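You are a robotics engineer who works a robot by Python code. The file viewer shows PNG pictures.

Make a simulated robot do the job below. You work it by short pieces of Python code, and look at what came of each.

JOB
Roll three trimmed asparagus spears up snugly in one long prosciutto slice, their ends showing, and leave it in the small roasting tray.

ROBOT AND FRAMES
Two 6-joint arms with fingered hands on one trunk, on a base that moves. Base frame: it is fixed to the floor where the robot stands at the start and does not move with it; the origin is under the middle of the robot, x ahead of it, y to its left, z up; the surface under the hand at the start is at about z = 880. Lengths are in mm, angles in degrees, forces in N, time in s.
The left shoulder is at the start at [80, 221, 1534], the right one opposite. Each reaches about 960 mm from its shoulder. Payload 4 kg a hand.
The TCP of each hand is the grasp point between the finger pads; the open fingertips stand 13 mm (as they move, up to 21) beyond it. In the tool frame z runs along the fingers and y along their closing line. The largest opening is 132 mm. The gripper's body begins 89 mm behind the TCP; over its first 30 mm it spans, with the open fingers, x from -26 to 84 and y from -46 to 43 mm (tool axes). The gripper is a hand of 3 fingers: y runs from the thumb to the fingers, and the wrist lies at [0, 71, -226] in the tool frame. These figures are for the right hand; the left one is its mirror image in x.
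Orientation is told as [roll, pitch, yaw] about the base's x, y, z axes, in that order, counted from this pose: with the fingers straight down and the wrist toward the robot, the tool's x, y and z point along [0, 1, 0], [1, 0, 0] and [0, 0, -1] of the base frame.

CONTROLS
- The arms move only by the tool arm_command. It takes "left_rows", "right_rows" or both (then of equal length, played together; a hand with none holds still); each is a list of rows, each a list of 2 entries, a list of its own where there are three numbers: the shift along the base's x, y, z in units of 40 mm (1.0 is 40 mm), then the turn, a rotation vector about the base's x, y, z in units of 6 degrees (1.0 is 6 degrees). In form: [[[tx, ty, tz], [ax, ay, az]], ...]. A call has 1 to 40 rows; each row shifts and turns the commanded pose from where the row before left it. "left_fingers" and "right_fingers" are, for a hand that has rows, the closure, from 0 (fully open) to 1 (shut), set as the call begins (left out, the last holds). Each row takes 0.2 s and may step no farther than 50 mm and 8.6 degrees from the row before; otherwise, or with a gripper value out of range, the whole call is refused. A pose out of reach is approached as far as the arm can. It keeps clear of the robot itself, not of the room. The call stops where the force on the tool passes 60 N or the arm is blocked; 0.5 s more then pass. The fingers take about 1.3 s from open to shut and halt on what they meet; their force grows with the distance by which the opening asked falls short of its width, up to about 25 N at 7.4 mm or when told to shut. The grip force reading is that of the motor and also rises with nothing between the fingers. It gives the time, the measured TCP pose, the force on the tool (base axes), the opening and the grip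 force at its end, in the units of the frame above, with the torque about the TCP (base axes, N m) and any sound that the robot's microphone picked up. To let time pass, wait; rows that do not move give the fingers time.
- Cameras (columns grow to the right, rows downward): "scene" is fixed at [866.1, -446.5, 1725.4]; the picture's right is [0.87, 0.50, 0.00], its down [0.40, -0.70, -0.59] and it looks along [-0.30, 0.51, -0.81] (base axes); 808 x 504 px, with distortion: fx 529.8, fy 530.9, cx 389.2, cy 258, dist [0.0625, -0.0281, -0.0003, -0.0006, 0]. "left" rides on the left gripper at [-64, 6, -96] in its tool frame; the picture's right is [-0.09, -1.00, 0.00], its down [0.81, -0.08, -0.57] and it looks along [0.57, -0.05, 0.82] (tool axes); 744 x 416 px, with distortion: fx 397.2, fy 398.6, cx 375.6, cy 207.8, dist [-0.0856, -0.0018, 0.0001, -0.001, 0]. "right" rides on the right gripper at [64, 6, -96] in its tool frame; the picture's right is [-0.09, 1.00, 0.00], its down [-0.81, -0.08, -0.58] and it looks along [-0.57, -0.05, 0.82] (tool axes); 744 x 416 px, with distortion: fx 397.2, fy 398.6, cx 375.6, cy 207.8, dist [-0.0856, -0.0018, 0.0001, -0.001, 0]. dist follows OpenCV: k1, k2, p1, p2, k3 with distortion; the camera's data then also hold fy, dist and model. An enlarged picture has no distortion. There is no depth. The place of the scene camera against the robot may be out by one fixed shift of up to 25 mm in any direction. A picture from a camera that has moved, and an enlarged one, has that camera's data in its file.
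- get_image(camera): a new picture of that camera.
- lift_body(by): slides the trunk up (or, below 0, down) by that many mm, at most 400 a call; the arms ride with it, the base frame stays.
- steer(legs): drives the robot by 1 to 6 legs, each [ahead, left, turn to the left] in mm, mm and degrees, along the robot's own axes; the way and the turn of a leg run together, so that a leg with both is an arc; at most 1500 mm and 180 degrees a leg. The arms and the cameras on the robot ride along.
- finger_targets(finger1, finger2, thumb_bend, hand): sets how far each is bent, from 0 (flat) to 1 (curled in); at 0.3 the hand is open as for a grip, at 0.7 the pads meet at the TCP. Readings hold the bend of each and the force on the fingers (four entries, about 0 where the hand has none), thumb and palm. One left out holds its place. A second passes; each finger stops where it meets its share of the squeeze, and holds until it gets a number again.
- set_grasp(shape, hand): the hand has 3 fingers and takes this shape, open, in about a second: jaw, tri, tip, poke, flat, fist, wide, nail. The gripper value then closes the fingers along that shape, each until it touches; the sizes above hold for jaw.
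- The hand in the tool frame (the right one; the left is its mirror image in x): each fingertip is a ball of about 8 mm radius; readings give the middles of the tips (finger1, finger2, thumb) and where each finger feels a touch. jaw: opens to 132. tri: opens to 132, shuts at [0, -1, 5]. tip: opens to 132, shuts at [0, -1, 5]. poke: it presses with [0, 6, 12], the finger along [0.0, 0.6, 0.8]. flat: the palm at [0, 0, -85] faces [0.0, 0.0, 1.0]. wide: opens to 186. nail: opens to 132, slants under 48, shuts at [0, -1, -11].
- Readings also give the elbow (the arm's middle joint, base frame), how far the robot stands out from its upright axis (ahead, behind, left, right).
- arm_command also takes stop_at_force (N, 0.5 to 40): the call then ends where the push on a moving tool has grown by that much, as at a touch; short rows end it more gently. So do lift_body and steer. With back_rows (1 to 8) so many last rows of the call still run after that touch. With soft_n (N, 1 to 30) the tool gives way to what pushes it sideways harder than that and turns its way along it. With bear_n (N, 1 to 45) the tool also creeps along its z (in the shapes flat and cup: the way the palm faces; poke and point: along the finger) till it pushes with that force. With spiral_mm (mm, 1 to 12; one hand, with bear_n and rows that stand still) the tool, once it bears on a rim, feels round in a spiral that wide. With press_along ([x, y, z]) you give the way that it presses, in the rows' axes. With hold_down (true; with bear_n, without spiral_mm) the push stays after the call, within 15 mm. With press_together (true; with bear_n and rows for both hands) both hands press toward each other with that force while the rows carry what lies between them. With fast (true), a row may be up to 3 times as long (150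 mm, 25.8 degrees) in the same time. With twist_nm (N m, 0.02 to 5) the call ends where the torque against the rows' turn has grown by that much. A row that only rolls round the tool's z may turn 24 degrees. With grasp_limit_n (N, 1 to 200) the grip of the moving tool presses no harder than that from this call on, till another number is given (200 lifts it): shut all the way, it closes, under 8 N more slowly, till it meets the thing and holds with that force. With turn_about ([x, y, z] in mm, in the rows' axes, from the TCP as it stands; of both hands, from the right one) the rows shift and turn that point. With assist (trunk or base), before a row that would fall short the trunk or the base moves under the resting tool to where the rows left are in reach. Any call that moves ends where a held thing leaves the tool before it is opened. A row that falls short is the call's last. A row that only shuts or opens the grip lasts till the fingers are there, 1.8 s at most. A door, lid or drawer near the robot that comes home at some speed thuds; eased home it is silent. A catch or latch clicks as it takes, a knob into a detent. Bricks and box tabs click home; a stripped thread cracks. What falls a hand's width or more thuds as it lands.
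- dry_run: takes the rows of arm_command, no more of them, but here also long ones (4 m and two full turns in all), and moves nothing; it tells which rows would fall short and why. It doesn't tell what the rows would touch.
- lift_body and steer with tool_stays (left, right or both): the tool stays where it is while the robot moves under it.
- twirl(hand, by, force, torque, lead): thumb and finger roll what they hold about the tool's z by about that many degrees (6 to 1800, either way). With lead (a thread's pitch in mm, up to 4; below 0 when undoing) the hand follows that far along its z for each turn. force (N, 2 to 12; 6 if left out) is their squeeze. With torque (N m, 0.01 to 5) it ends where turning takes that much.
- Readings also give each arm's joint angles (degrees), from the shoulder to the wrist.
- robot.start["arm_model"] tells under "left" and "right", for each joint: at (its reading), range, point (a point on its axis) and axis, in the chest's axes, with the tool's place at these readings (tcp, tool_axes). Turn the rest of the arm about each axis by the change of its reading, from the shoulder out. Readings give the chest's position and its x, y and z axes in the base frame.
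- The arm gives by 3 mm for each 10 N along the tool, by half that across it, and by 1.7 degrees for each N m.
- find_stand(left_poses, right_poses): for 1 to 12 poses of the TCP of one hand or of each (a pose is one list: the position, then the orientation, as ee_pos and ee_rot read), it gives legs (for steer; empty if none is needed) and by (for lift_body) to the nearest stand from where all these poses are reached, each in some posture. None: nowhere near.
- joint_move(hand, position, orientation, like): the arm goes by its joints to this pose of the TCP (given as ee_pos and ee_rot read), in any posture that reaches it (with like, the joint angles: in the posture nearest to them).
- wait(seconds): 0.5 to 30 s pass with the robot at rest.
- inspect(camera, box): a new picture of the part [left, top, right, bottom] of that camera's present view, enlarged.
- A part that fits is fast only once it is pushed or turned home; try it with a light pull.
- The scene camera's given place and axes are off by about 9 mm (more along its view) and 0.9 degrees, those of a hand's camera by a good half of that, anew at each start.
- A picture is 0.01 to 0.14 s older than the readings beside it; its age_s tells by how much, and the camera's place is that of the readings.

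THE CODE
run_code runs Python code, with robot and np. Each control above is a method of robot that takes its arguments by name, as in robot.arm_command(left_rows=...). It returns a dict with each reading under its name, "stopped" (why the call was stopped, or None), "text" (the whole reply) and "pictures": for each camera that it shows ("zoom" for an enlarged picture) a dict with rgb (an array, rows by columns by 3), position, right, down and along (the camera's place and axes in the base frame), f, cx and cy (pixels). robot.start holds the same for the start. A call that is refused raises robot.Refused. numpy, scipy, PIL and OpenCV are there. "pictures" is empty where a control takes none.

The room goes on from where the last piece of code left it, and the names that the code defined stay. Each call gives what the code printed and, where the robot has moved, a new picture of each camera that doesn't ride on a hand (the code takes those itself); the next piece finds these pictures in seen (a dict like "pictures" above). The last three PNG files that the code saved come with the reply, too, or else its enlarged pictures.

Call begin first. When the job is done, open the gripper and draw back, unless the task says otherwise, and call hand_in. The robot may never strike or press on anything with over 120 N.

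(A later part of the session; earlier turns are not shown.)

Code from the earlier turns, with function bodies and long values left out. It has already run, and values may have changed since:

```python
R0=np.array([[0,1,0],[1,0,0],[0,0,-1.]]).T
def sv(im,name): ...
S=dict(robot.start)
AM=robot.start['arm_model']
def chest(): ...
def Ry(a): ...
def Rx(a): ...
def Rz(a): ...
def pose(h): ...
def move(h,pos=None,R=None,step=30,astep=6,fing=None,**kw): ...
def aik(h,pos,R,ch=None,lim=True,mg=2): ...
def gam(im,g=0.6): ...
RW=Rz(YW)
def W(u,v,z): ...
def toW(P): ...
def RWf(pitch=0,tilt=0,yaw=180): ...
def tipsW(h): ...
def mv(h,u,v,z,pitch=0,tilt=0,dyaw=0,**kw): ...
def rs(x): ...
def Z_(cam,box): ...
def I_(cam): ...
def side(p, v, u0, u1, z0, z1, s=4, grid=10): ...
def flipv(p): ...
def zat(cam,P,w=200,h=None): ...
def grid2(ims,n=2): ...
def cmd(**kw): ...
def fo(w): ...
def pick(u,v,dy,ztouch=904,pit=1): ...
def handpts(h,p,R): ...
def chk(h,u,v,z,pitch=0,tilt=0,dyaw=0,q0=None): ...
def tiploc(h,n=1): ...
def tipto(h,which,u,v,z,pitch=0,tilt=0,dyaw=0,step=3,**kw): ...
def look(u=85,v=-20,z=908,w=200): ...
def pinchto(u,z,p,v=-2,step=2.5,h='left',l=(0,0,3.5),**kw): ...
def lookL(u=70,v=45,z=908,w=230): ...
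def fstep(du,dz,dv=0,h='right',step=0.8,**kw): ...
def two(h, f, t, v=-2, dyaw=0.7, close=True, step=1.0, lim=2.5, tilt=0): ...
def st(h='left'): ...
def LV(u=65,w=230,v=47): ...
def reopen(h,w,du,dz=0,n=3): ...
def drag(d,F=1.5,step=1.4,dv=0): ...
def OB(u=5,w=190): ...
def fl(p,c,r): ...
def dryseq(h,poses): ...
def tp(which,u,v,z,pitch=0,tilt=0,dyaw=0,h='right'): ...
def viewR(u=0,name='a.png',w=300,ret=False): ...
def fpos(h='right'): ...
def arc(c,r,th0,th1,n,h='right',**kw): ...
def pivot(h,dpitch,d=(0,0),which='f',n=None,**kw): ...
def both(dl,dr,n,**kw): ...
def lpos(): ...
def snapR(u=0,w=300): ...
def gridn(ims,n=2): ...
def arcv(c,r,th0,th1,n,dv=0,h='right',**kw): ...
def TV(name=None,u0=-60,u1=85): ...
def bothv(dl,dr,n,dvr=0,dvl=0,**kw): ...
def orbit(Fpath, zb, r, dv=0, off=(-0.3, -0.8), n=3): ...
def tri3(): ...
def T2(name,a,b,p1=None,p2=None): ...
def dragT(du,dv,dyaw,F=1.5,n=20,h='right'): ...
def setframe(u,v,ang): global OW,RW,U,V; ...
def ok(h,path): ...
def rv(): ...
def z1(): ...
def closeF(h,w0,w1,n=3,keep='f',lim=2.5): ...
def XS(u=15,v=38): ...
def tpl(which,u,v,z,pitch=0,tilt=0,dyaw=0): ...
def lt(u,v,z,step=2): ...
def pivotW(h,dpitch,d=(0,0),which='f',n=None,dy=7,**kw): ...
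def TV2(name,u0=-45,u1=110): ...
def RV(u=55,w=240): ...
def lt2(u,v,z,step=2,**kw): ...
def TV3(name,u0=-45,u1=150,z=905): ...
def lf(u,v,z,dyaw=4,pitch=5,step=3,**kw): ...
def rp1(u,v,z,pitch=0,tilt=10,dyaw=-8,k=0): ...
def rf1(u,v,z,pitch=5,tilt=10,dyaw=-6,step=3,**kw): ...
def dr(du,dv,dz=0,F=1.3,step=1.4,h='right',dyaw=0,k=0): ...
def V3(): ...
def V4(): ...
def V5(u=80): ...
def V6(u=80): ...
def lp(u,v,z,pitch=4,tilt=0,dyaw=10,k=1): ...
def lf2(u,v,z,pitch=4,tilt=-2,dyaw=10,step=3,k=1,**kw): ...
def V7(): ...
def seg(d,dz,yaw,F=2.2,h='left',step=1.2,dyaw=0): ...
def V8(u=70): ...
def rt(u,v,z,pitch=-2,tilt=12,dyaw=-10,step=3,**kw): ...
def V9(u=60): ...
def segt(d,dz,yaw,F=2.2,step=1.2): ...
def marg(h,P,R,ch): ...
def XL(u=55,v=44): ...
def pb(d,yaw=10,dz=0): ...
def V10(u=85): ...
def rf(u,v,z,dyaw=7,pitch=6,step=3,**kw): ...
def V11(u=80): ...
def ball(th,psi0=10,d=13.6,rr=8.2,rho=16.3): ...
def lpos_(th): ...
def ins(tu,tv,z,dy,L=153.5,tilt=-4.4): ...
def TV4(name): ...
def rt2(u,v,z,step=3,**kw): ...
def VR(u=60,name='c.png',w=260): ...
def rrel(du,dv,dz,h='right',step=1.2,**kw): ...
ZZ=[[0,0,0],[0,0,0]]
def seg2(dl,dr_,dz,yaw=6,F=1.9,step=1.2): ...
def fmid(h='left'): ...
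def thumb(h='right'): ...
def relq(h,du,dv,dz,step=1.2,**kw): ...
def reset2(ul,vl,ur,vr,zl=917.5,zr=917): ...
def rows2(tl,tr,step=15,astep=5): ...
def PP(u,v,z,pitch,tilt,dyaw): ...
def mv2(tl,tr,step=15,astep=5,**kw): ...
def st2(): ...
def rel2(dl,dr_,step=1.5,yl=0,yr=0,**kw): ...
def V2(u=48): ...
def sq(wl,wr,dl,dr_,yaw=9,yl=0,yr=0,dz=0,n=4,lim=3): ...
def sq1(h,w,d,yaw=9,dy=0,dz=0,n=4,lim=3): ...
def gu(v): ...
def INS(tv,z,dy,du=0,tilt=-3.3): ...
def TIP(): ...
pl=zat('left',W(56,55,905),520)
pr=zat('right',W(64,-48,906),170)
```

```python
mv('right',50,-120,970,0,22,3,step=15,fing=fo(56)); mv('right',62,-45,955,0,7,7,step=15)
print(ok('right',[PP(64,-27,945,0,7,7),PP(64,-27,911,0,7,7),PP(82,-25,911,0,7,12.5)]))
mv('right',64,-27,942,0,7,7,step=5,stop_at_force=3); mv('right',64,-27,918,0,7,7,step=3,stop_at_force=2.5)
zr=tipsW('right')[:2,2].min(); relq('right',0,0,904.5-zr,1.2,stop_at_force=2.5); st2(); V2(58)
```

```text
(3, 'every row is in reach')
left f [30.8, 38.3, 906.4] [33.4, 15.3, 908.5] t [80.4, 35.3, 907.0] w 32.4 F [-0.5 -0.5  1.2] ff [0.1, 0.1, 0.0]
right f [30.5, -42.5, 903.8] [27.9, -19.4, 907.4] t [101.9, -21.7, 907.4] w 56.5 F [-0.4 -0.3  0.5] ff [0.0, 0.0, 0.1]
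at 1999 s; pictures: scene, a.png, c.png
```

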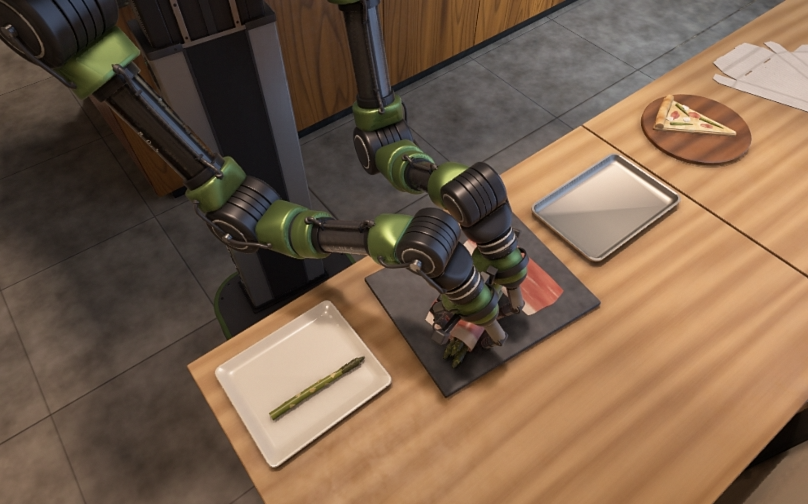

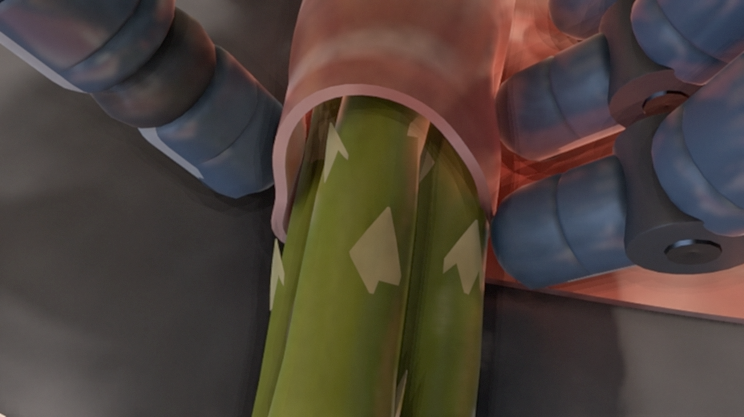

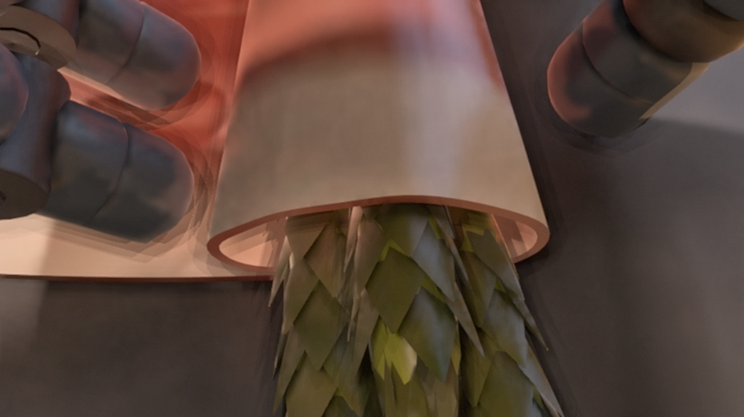

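```python
sq1('right',47,1.5,yaw=7,n=4,lim=1,dz=0.5); st2(); sq1('right',39,2,yaw=8,n=5,lim=1,dy=1); cmd(right_rows=[ZZ]*4); st2(); V2(60)
```

```text
left f [30.8, 38.3, 906.4] [33.4, 15.3, 908.5] t [80.4, 35.3, 907.0] w 32.4 F [-0.9  0.  -0.4] ff [0.1, 0.0, 0.0]
right f [35.5, -42.4, 904.3] [32.3, -18.4, 908.2] t [98.2, -22.5, 908.4] w 47.4 F [-0.2 -0.5 -0.6] ff [0.1, 0.0, 0.1]
left f [30.8, 38.3, 906.3] [33.4, 15.3, 908.4] t [80.5, 35.3, 907.1] w 32.4 F [ 0.6 -0.2  0.2] ff [0.0, 0.0, 0.0]
right f [42.4, -40.1, 903.8] [38.7, -16.4, 907.2] t [96.6, -21.3, 907.7] w 38.3 F [ 1.   0.6 -0.1] ff [0.0, 0.0, 0.0]
at 2003 s; pictures: scene, a.png, c.png
```

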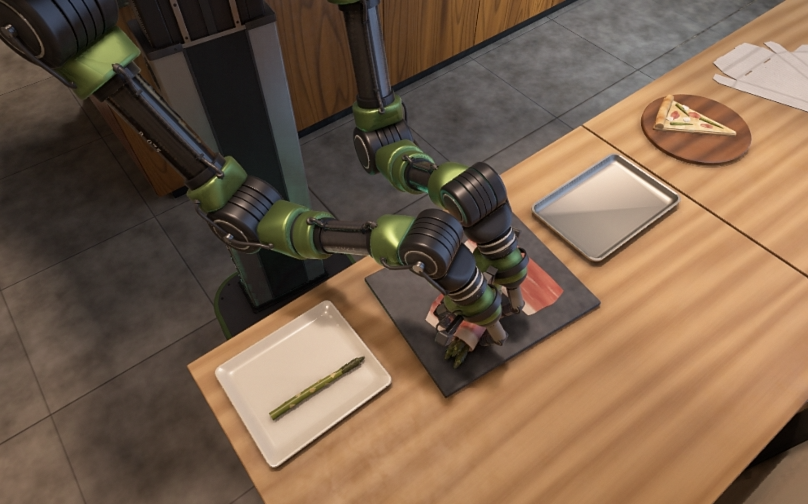

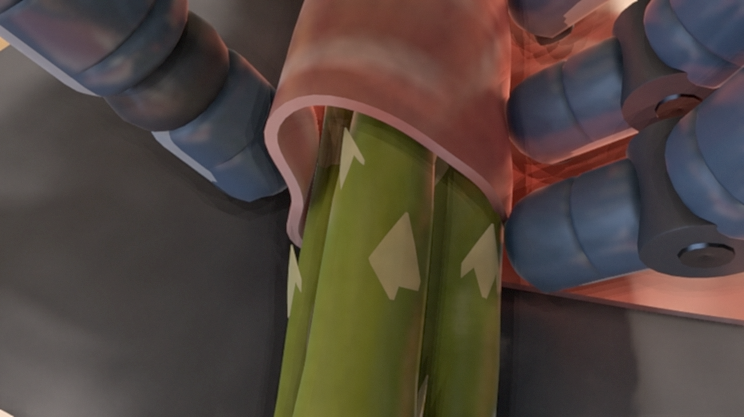

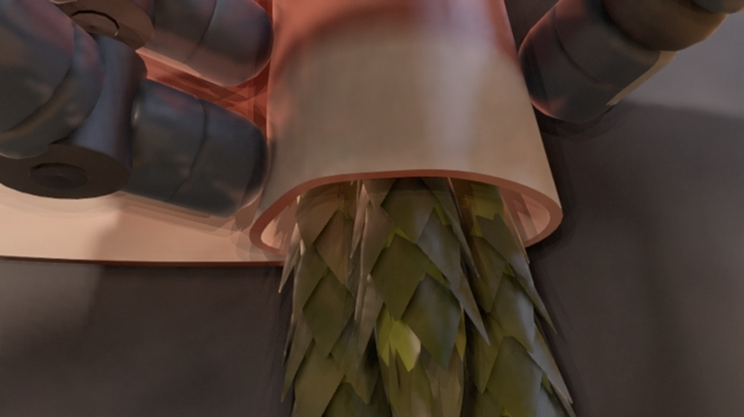

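```python
sq1('left',37.5,2.6,yaw=9,n=4,lim=1,dz=-1); st2()
def push2(dl,dr_,yl,yr,yaw=10,n=8,dzl=0,dzr=0):
    a=np.radians(yaw); c,s=np.cos(a),np.sin(a)
    r=rel2((dl*c,dl*s,dzl),(dr_*c,dr_*s,dzr),yl=yl,yr=yr,n=n,stop_at_force=3); st2(); return r
push2(5,6.5,1.2,1.8); V2(64); TV3('b.png')
```

```text
left f [29.1, 37.5, 904.1] [33.6, 14.0, 907.0] t [85.2, 34.1, 904.6] w 37.4 F [ 0.1 -0.6  0.1] ff [0.0, 0.0, 0.0]
right f [42.4, -40.0, 903.7] [38.6, -16.3, 907.1] t [96.6, -21.2, 907.6] w 38.3 F [-1.3  0.5 -0.2] ff [0.0, 0.0, 0.0]
left f [33.3, 38.4, 904.9] [38.1, 15.0, 907.8] t [89.4, 35.9, 905.2] w 37.6 F [-0.5 -0.6 -0.4] ff [0.0, 0.0, 0.0]
right f [48.1, -40.5, 904.5] [43.6, -17.0, 908.0] t [101.7, -20.1, 908.4] w 38.3 F [0.9 0.1 1. ] ff [0.0, 0.0, 0.1]
at 2007 s; pictures: scene, a.png, c.png, b.png
```

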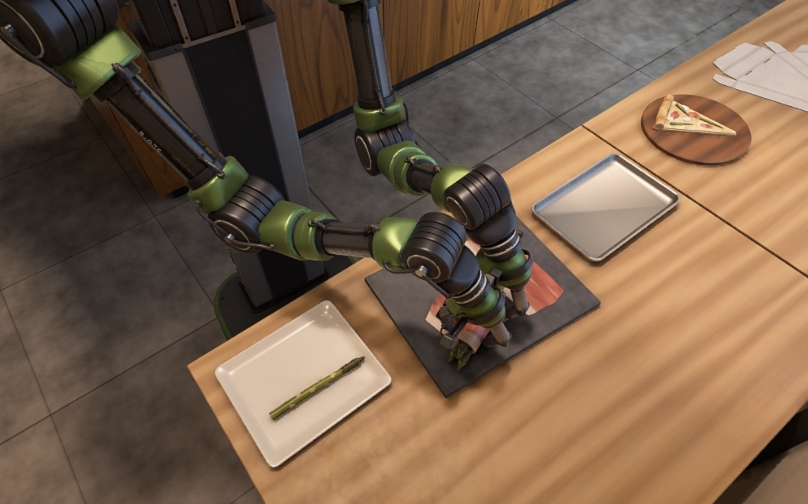

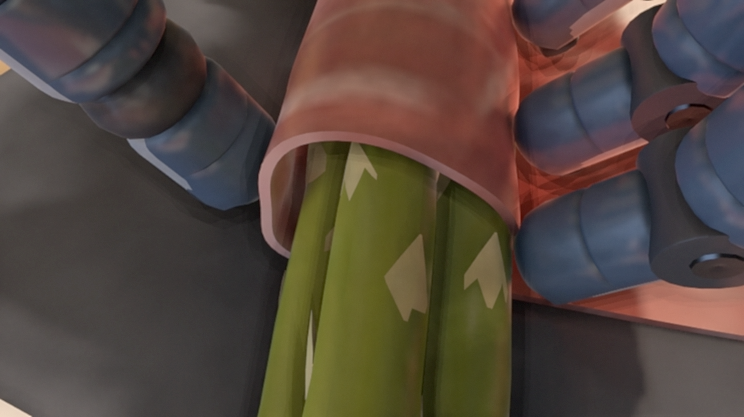

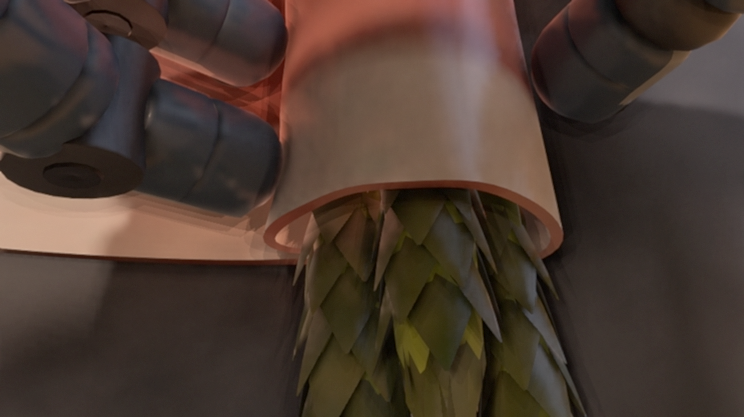

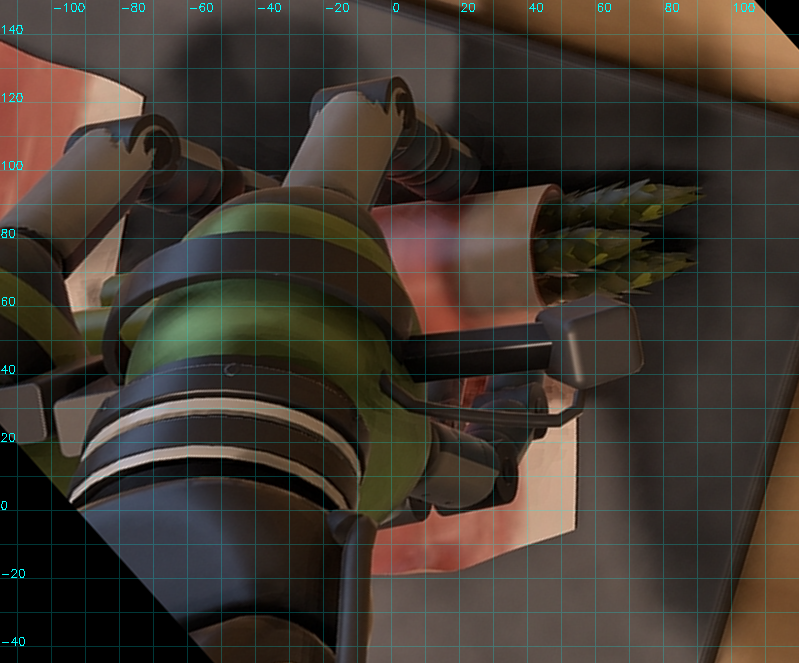

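```python
push2(6,7,1.0,1.6,yaw=11,dzl=-0.3,dzr=-0.3); V2(70); TV3('b.png')
```

```text
left f [39.9, 40.2, 905.6] [45.2, 16.9, 908.7] t [96.1, 38.7, 905.8] w 37.7 F [-0.3  0.1  0.2] ff [0.0, 0.0, 0.0]
right f [54.9, -38.3, 903.2] [49.6, -15.0, 906.6] t [107.7, -16.1, 907.1] w 38.3 F [-0.1  0.6 -0.3] ff [0.0, 0.0, 0.1]
at 2009 s; pictures: scene, a.png, c.png, b.png
```

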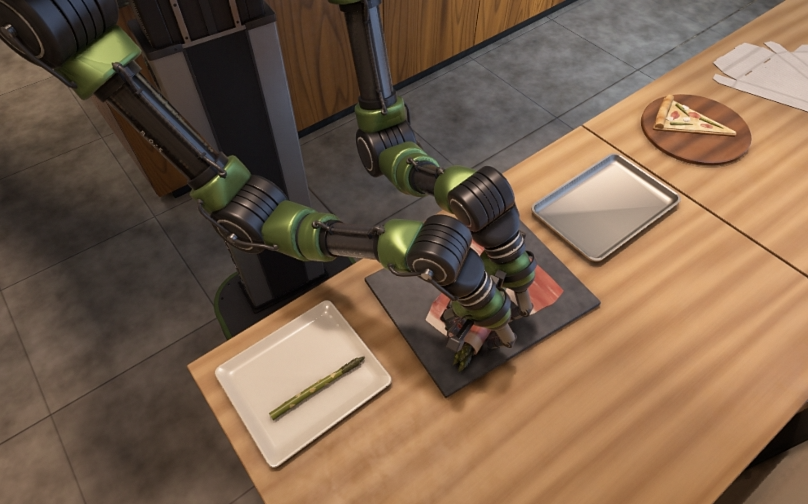

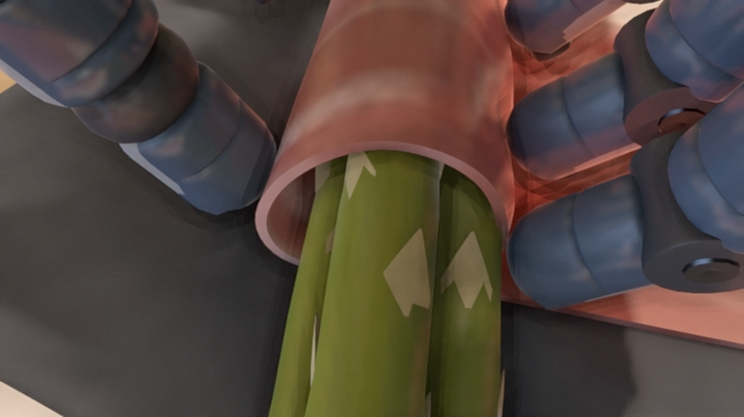

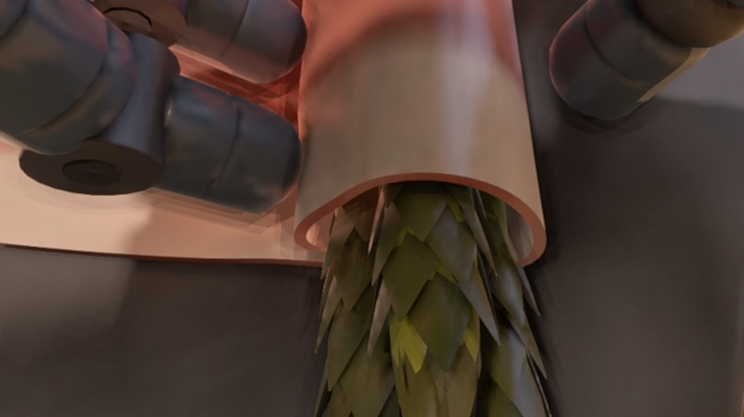

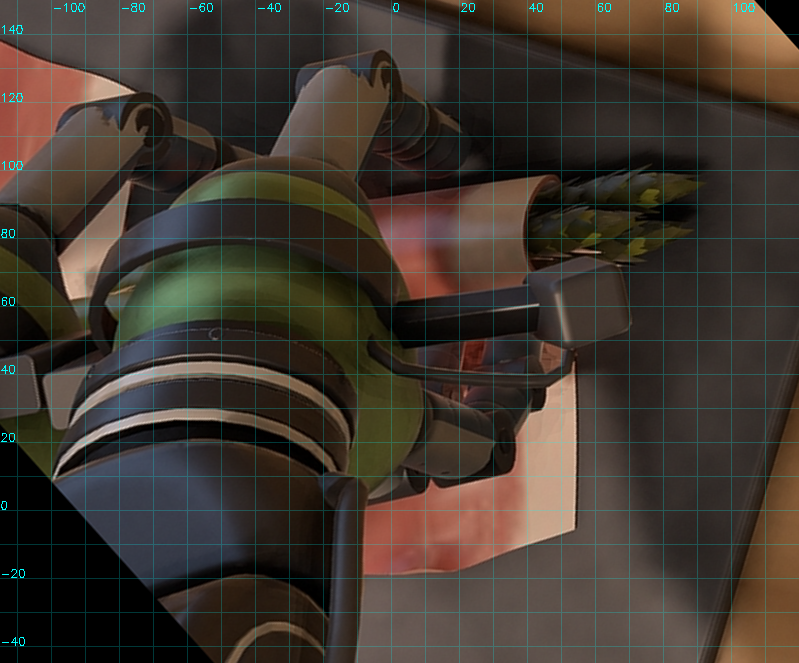

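```python
push2(6,4,-0.8,-0.3,yaw=10,dzl=-0.8,dzr=0.6); V2(74); TV3('b.png')
```

```text
left f [45.5, 41.1, 903.9] [50.3, 17.7, 907.0] t [101.6, 38.7, 904.3] w 37.5 F [-0.2 -0.1  0.5] ff [0.1, 0.0, 0.0]
right f [60.7, -38.3, 906.2] [55.6, -14.9, 909.6] t [113.7, -16.5, 909.9] w 38.5 F [-1.   0.6  0.3] ff [0.1, 0.0, 0.1]
at 2011 s; pictures: scene, a.png, c.png, b.png
```

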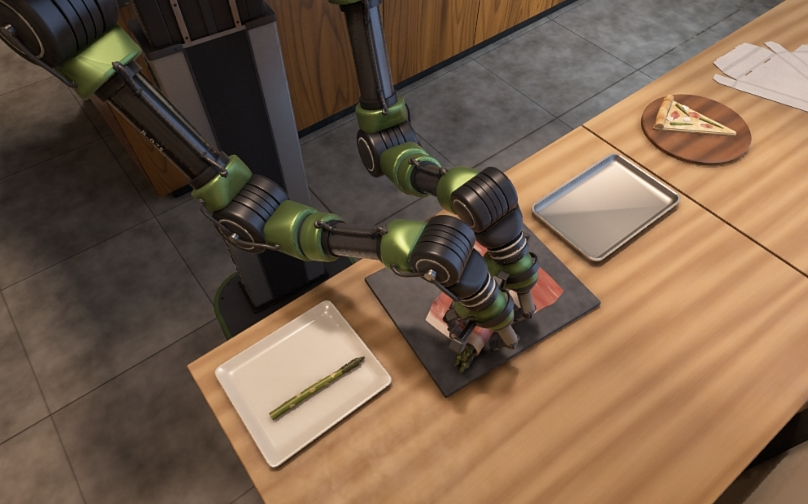

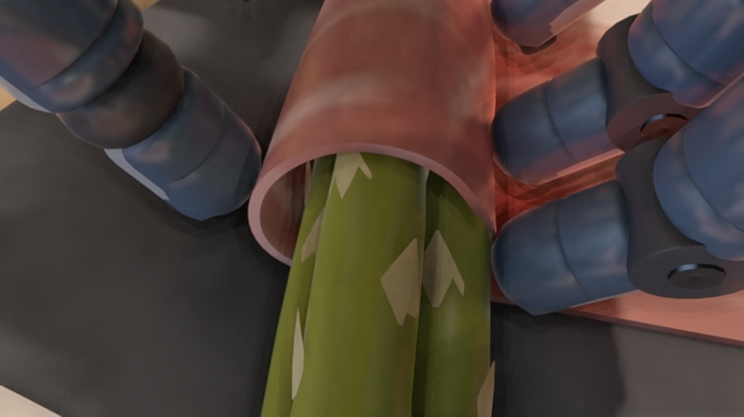

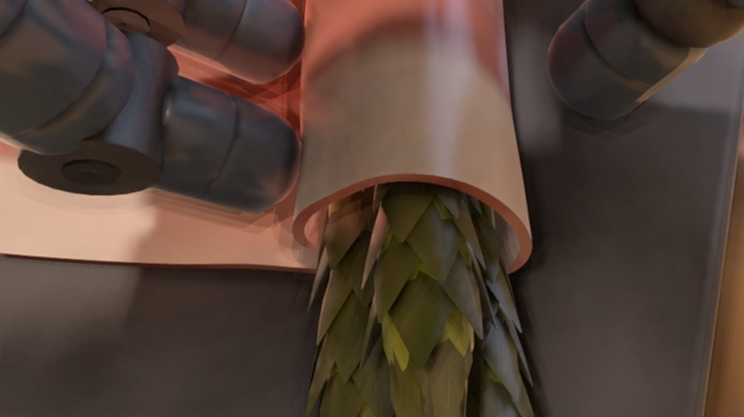

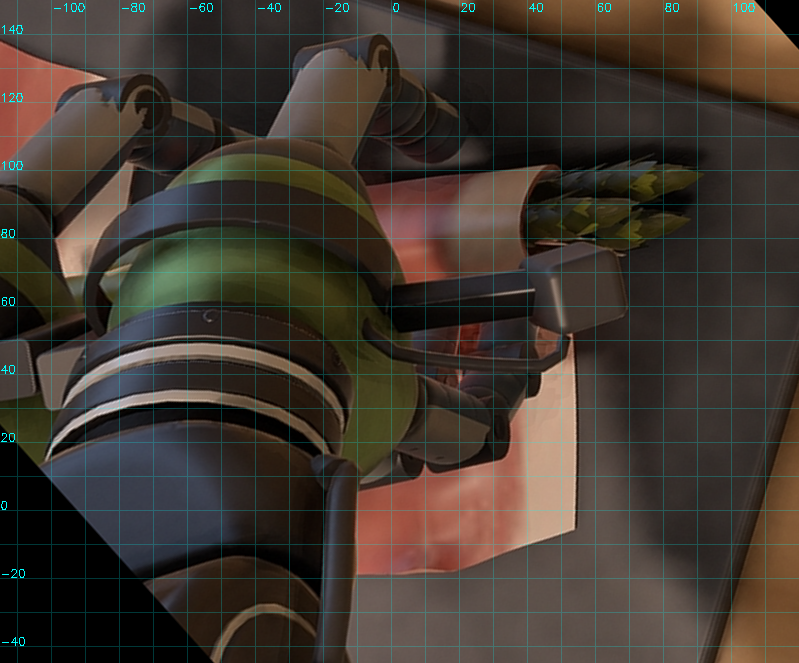

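```python
sq1('right',32,-3.2,yaw=11,n=6,lim=1,dz=-1.2); cmd(right_rows=[ZZ]*3); st2(); print(S['right_finger_force'])
sq1('left',54,0,n=5); relq('left',0,0,12,3); relq('left',0,4,28,7)
mv('left',58,112,972,0,-25,10,step=15,fing=0.0); mv('left',48,160,930,0,-42,13,step=15)
sv(XL(72,46),'a.png'); TV3('b.png'); pl=zat('left',W(68,55,908),280); sv(gam(flipv(pl),0.8),'c.png'); st('right')
```

```text
left f [44.3, 41.5, 904.4] [50.4, 18.4, 906.8] t [100.4, 39.1, 904.8] w 37.8 F [ 0.3 -0.6  0.8] ff [0.0, 0.0, 0.1]
right f [60.4, -38.3, 904.4] [55.5, -14.8, 908.1] t [106.1, -17.1, 908.7] w 31.0 F [-0.5  0.1  0.2] ff [0.0, 0.0, 0.0]
0.0
right thumb [106.3 -16.9 908.6] fing [ 58.1 -26.4 906.2] w 31.0 gf 0.2 F [-0.3 -0.3 -0.3] ff [0.0, 0.0, 0.1]
at 2022 s; pictures: scene, a.png, b.png, c.png
```

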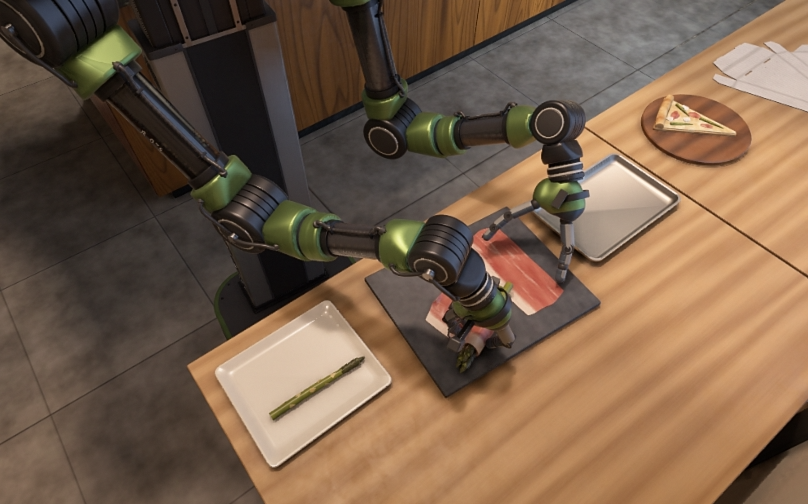

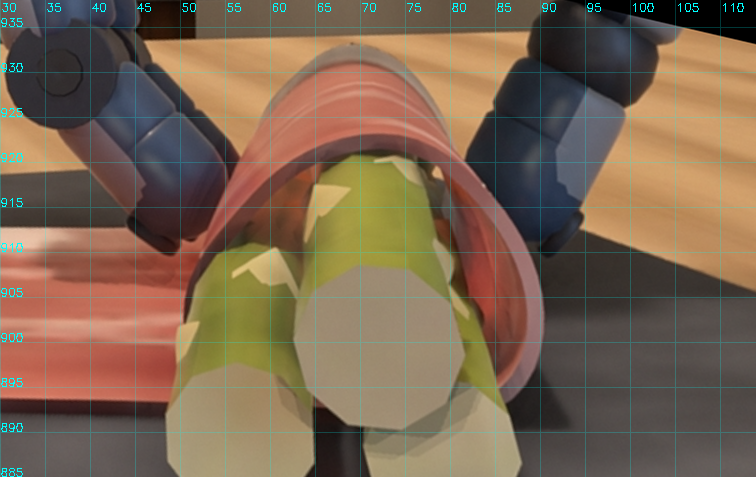

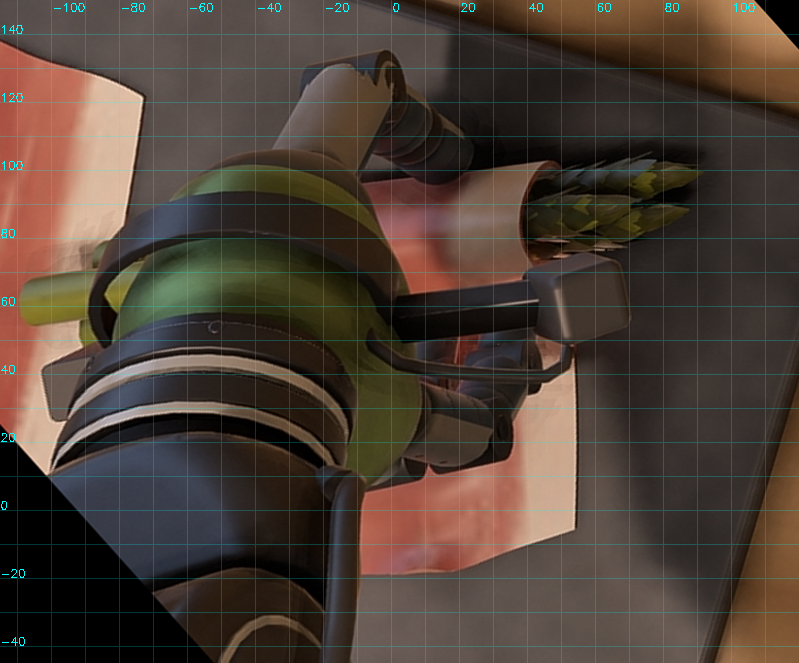

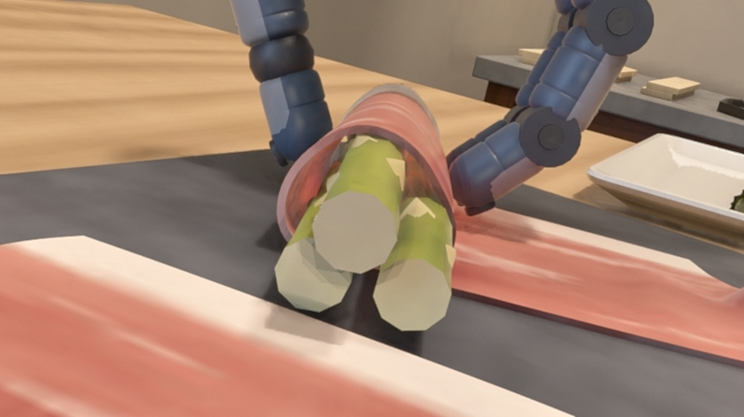

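```python
mv('left',62,115,972,0,-25,11,step=15,fing=fo(52)); mv('left',70,52,960,0,-7,12,step=15)
print(ok('left',[PP(73,32,950,0,-7,12),PP(73,32,911,0,-7,12)]))
mv('left',73,32,945,0,-7,12,step=5,stop_at_force=3); mv('left',73,32,918,0,-7,12,step=3,stop_at_force=2.5)
zl=tipsW('left')[:2,2].min(); relq('left',0,0,904.5-zl,1.2,stop_at_force=2.5); st2()
sq1('left',40,0,yaw=12,n=5,lim=1); st2(); V2(74)
```

```text
(2, 'every row is in reach')
left f [36.4, 34.8, 906.2] [42.0, 12.1, 909.3] t [107.5, 37.7, 906.4] w 52.2 F [-0.4 -1.2 -0.7] ff [0.0, 0.1, 0.0]
right f [61.1, -38.7, 904.5] [55.6, -14.7, 908.1] t [106.2, -17.0, 908.7] w 31.0 F [-0.1 -0.   0.3] ff [0.1, 0.1, 0.0]
left f [43.4, 37.0, 905.0] [47.8, 13.0, 909.4] t [101.3, 37.3, 906.6] w 39.2 F [ 0.1 -0.6 -0.3] ff [0.0, 0.0, 0.0]
right f [61.1, -38.7, 904.5] [55.6, -14.7, 908.1] t [106.2, -17.0, 908.7] w 31.0 F [0.5 0.6 0.2] ff [0.0, 0.1, 0.0]
at 2032 s; pictures: scene, a.png, c.png
```

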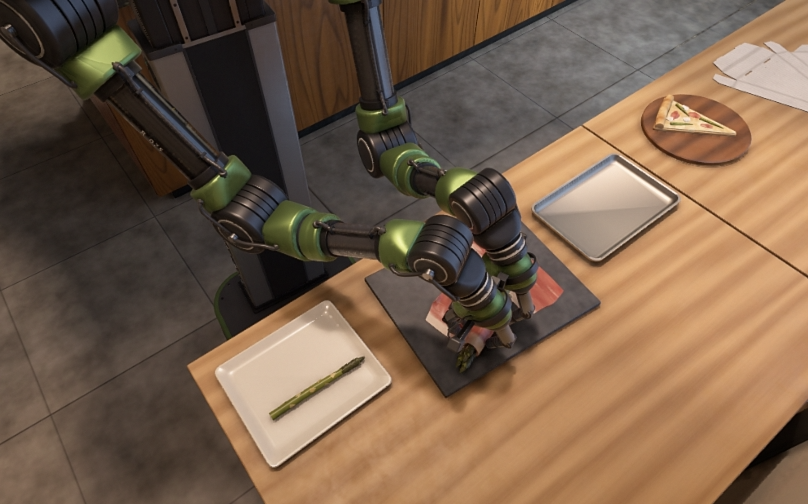

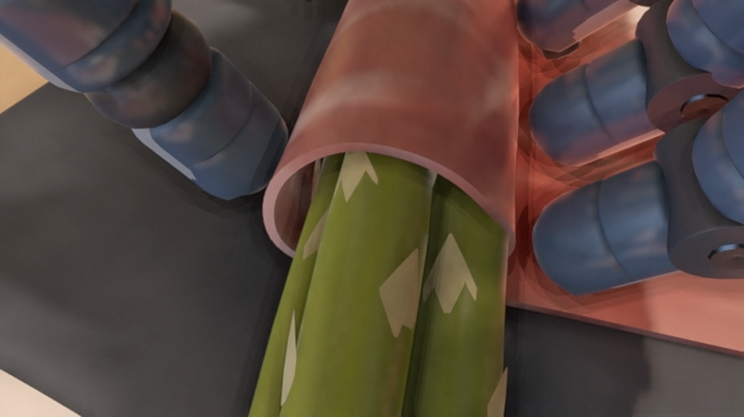

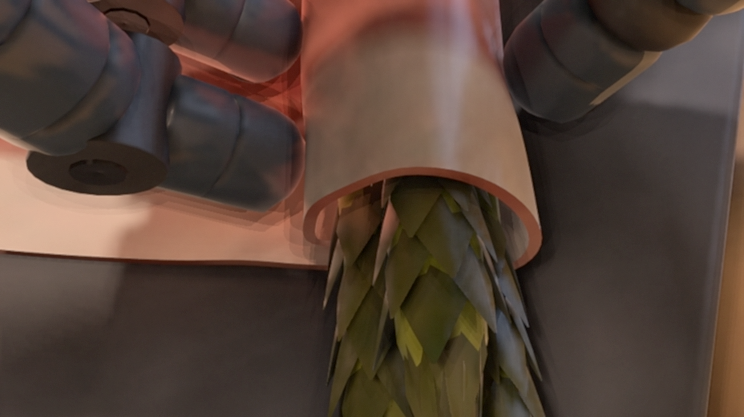

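```python
sq1('right',35.5,2.2,yaw=11,n=4,lim=1)
push2(7,1,-2,-2,yaw=11,n=9,dzl=-0.8); V2(76)
```

```text
left f [48.9, 39.4, 904.8] [52.7, 15.3, 909.1] t [106.8, 38.2, 906.0] w 39.2 F [-0.8 -0.1  0.8] ff [0.1, 0.0, 0.0]
right f [61.2, -37.9, 902.5] [56.4, -14.0, 906.4] t [111.5, -17.5, 907.1] w 34.3 F [ 0.1 -0.4  0.2] ff [0.1, 0.0, 0.1]
at 2036 s; pictures: scene, a.png, c.png
```

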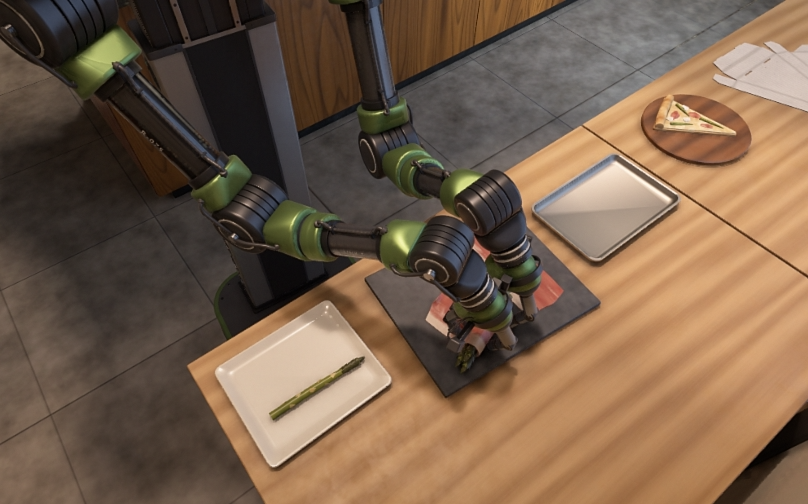

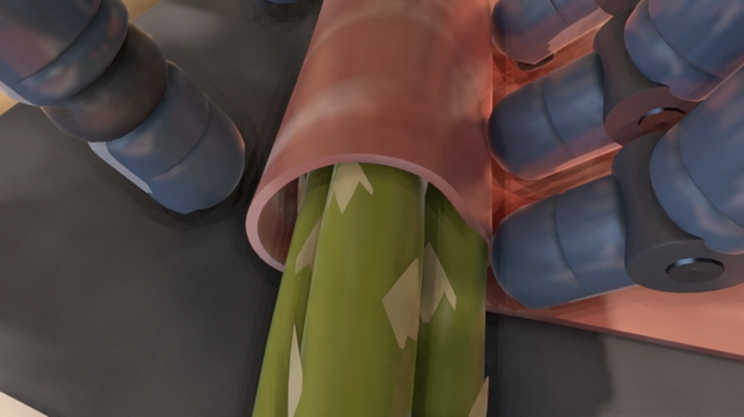

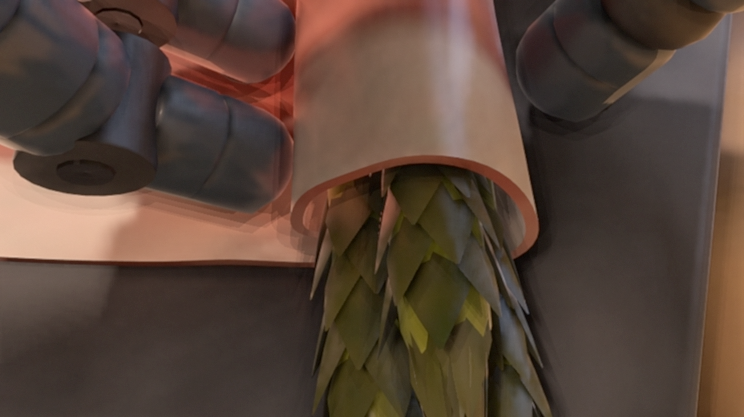

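```python
sq1('right',31,-2,yaw=10,n=5,lim=1,dz=1.5); st2()
def RY(pitch,tilt,dyaw): return RW@Rz(dyaw)@Ry(pitch)@Rx(tilt)@Rz(180)@R0
def PY(u,v,z,pitch,tilt,dyaw): return (W(u,v,z),RY(pitch,tilt,dyaw))
print(np.abs(RY(0,-7,0)-RWf(0,-7,180)).max(), np.abs(RY(10,0,0)-RWf(10,0,180)).max())
print('L',ok('left',[PY(84,31,935,21,-2,10),PY(84,31,916,21,-2,10)]))
sq1('left',54,0,yaw=10,n=4); relq('left',0,0,14,3); relq('left',0,12,26,7)
for h,v,t in(('left',31,-2),('right',-27,7)):
    for pit in (25,-20,-35,-45):
        s=aik(h,*PY(75,v,918,pit,t,10)) if False else None
print(S['left_joints'] if 'left_joints' in S else [k for k in S if 'joint' in k])
```

```text
left f [49.1, 39.5, 904.7] [52.9, 15.4, 909.0] t [107.0, 38.3, 905.9] w 39.2 F [-0.1  0.8  0.7] ff [0.0, 0.1, 0.0]
right f [61.5, -37.5, 905.1] [57.2, -14.1, 908.9] t [107.7, -18.1, 909.4] w 30.8 F [ 0.3  0.2 -0.3] ff [0.0, 0.0, 0.0]
0.0 0.0
L (4, 'every row is in reach')
['left_joint angles', 'right_joint angles', "right joints allow a turn about the tool's z of", "left joints allow a turn about the tool's z of"]
at 2042 s; pictures: scene
```

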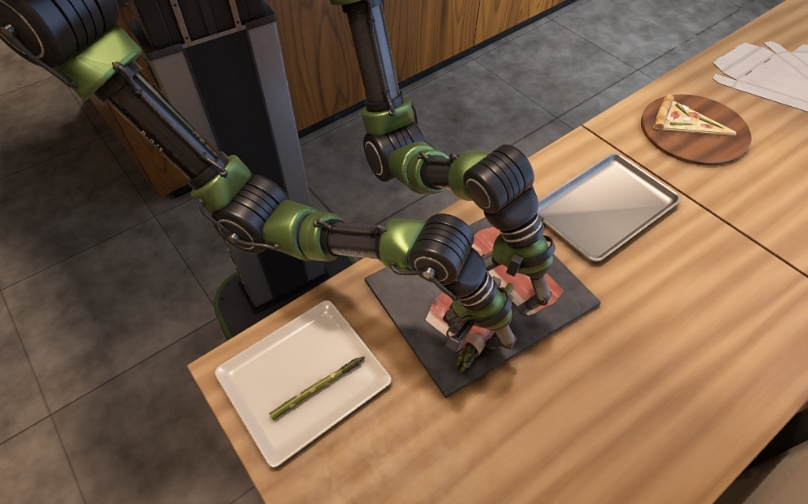

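```python
print(S['left_joint angles'],S['right_joint angles']); print(np.array(AM['left']['range']).tolist())
ch=chest()
for h,v,t in(('left',31,-2),('right',-27,7)):
    for u,dy in((80,10),(45,13),(10,16)):
        print(h,u,dy,[(pit,round(marg(h,*PY(u,v,918,pit,t,dy),ch))) for pit in (30,20,0,-20,-35,-45)])
```

```text
[-2.3, 16.5, 0.0, 111.8, -12.3, -91.2, -153.4] [-33.1, 31.6, 0.0, 80.2, 0.2, -70.4, -169.6]
[[-107.0, 107.0], [-66.0, 124.0], [0.0, 0.0], [2.0, 147.0], [-164.0, 164.0], [-115.0, 115.0], [-172.0, 172.0]]
left 80 10 [(30, 11), (20, 16), (0, 20), (-20, 29), (-35, 33), (-45, 35)]
left 45 13 [(30, 7), (20, 12), (0, 24), (-20, 29), (-35, 29), (-45, 32)]
left 10 16 [(30, 4), (20, 9), (0, 23), (-20, 25), (-35, 26), (-45, 30)]
right 80 10 [(30, 1), (20, 1), (0, 1), (-20, 1), (-35, 2), (-45, 7)]
right 45 13 [(30, 0), (20, 0), (0, -1), (-20, -2), (-35, -2), (-45, -2)]
right 10 16 [(30, -2), (20, -2), (0, -3), (-20, -5), (-35, -7), (-45, -11)]
at 2042 s; pictures: none, as the robot has not moved
```

```python
mv('left',62,112,972,0,-25,10,step=15,fing=0.0); mv('left',55,160,930,0,-42,11,step=15)
sv(XL(75,47),'a.png'); pl=zat('left',W(68,92,905),260); sv(side(pl,91,30,105,885,935,s=9,grid=5),'c.png'); TV3('b.png'); st('right')
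```

```text
right thumb [108.2 -18.1 909.5] fing [ 59.9 -25.8 907.1] w 30.5 gf 0.0 F [ 0.4  0.4 -0.2] ff [0.0, 0.1, 0.1]
at 2045 s; pictures: scene, a.png, c.png, b.png
```

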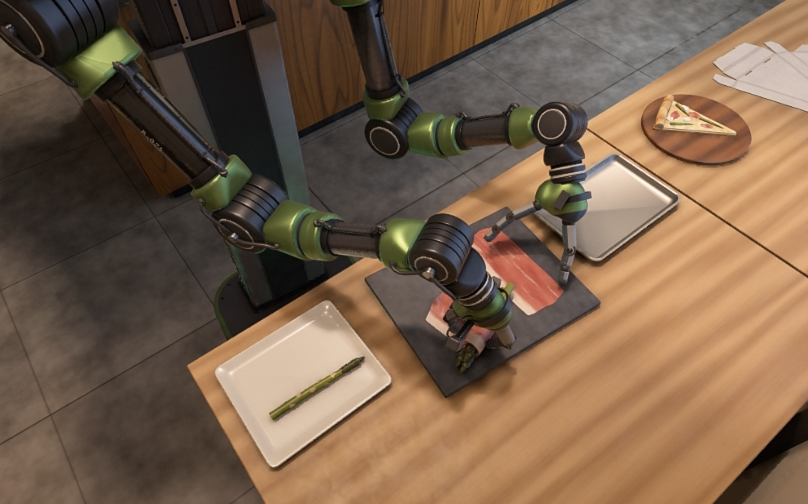

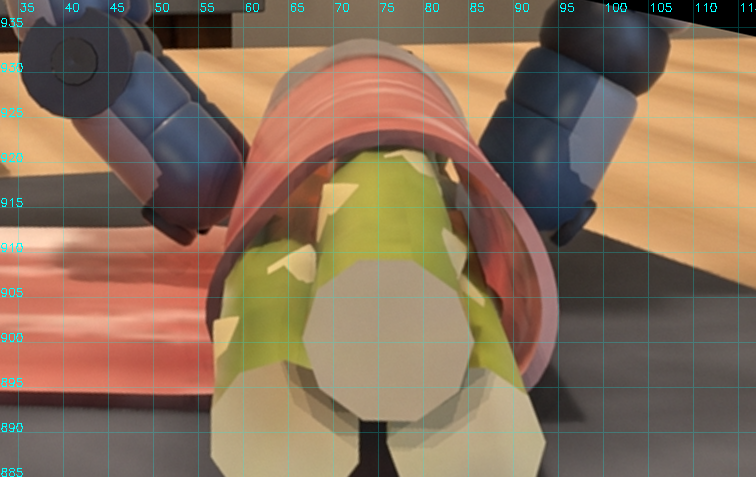

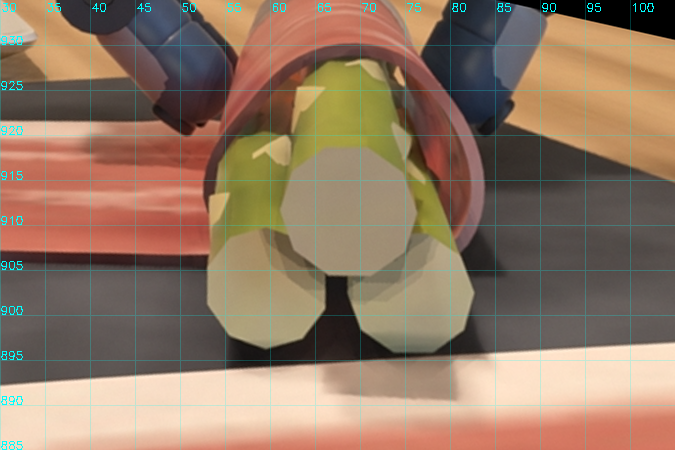

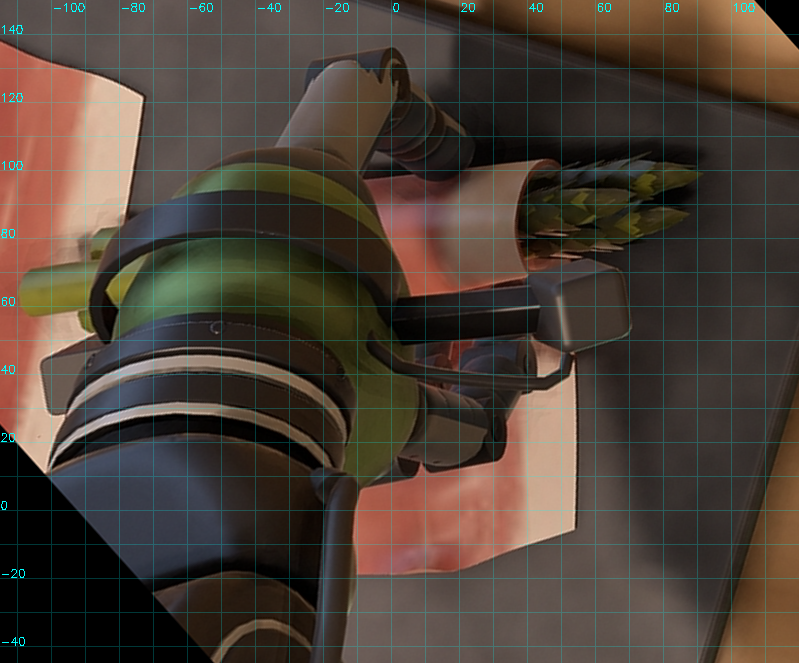

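```python
mv('left',70,115,972,0,-25,9,step=15,fing=fo(38))
print(ok('left',[PY(84,52,960,20,-3,7.7),PY(83.5,30,945,24,-2,7.7),PY(83.5,30,918,24,-2,7.7)]))
move('left',*PY(84,52,960,20,-3,7.7),step=15); move('left',*PY(83.5,30,942,24,-2,7.7),step=5,stop_at_force=3)
move('left',*PY(83.5,30,925,24,-2,7.7),step=3,stop_at_force=2.5); st2(); print(toW(pose('left')[0]))
pl=zat('left',W(78,42,910),420); sv(gam(flipv(pl),0.8),'a.png'); ps=Z_('scene',[425,285,545,385]); sv(gam(ps['rgb'],0.6),'c.png')
```

```text
(6, 'every row is in reach')
left f [54.8, 38.4, 930.9] [58.0, 14.9, 932.2] t [107.3, 34.2, 909.4] w 38.8 F [-0.2 -0.5  0.2] ff [0.0, 0.0, 0.0]
right f [61.9, -37.6, 905.3] [57.7, -14.2, 909.1] t [108.2, -18.2, 909.6] w 30.5 F [0.6 1.  0.4] ff [0.0, 0.1, 0.0]
[ 83.5  30.8 925.2]
at 2052 s; pictures: scene, a.png, c.png
```

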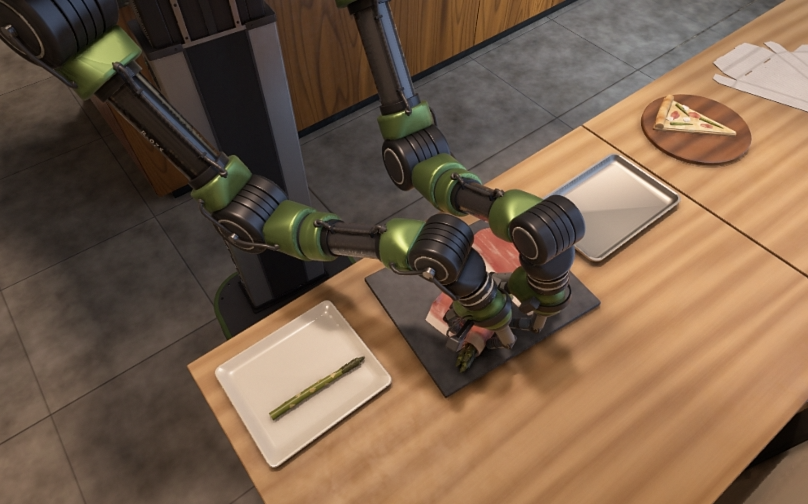

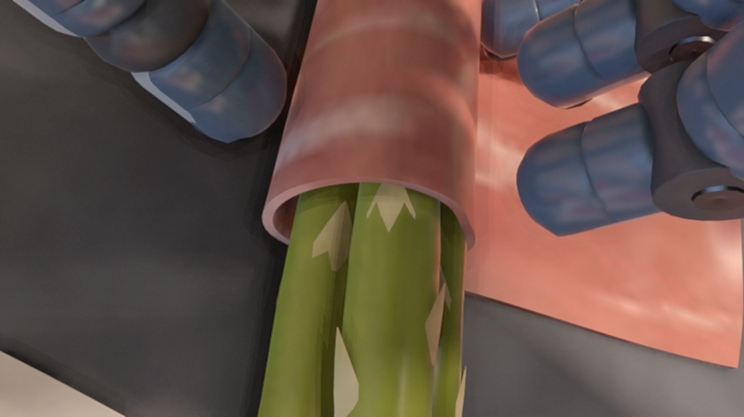

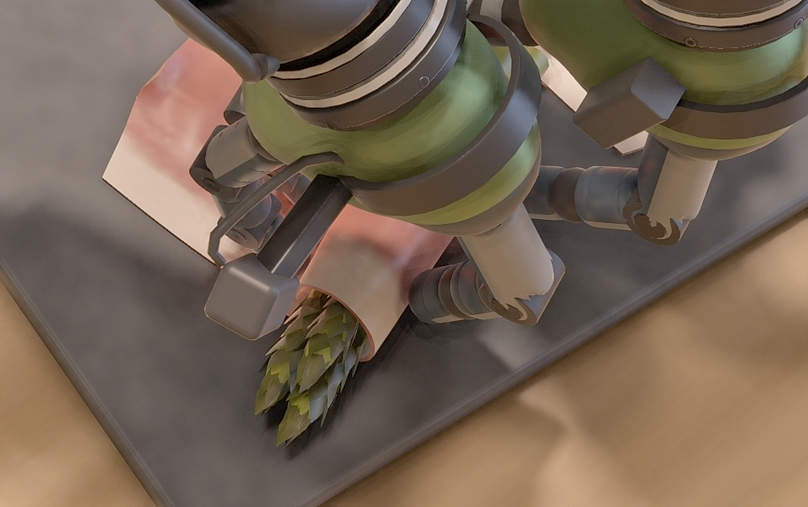

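```python
relq('left',0,0,-4.6,1.0,stop_at_force=2.5); st2()
cmd(left_rows=[[[0,0,-0.4/40],[0,0,0]]]*5,left_fingers=fo(30),grasp_limit_n=2); st2(); print(toW(pose('left')[0]),S['left_finger_force'])
pl=zat('left',W(78,42,910),420); sv(gam(flipv(pl),0.8),'a.png')
```

```text
left f [54.4, 37.4, 926.6] [57.6, 13.8, 927.8] t [107.0, 33.0, 905.2] w 38.8 F [ 0.1 -0.1 -0.9] ff [0.1, 0.0, 0.0]
right f [61.9, -37.6, 905.2] [57.7, -14.2, 909.0] t [108.2, -18.2, 909.5] w 30.5 F [-0.7  0.5  0.4] ff [0.0, 0.0, 0.0]
left f [59.2, 38.2, 924.4] [63.5, 14.7, 924.6] t [104.0, 31.7, 905.4] w 31.2 F [1.1 0.  0.7] ff [0.1, 0.0, 0.1]
right f [61.9, -37.7, 905.2] [57.7, -14.3, 909.0] t [108.2, -18.3, 909.5] w 30.5 F [0.8 0.2 0.5] ff [0.1, 0.0, 0.0]
[ 84.1  29.7 919.5] 0.1
at 2055 s; pictures: scene, a.png
```

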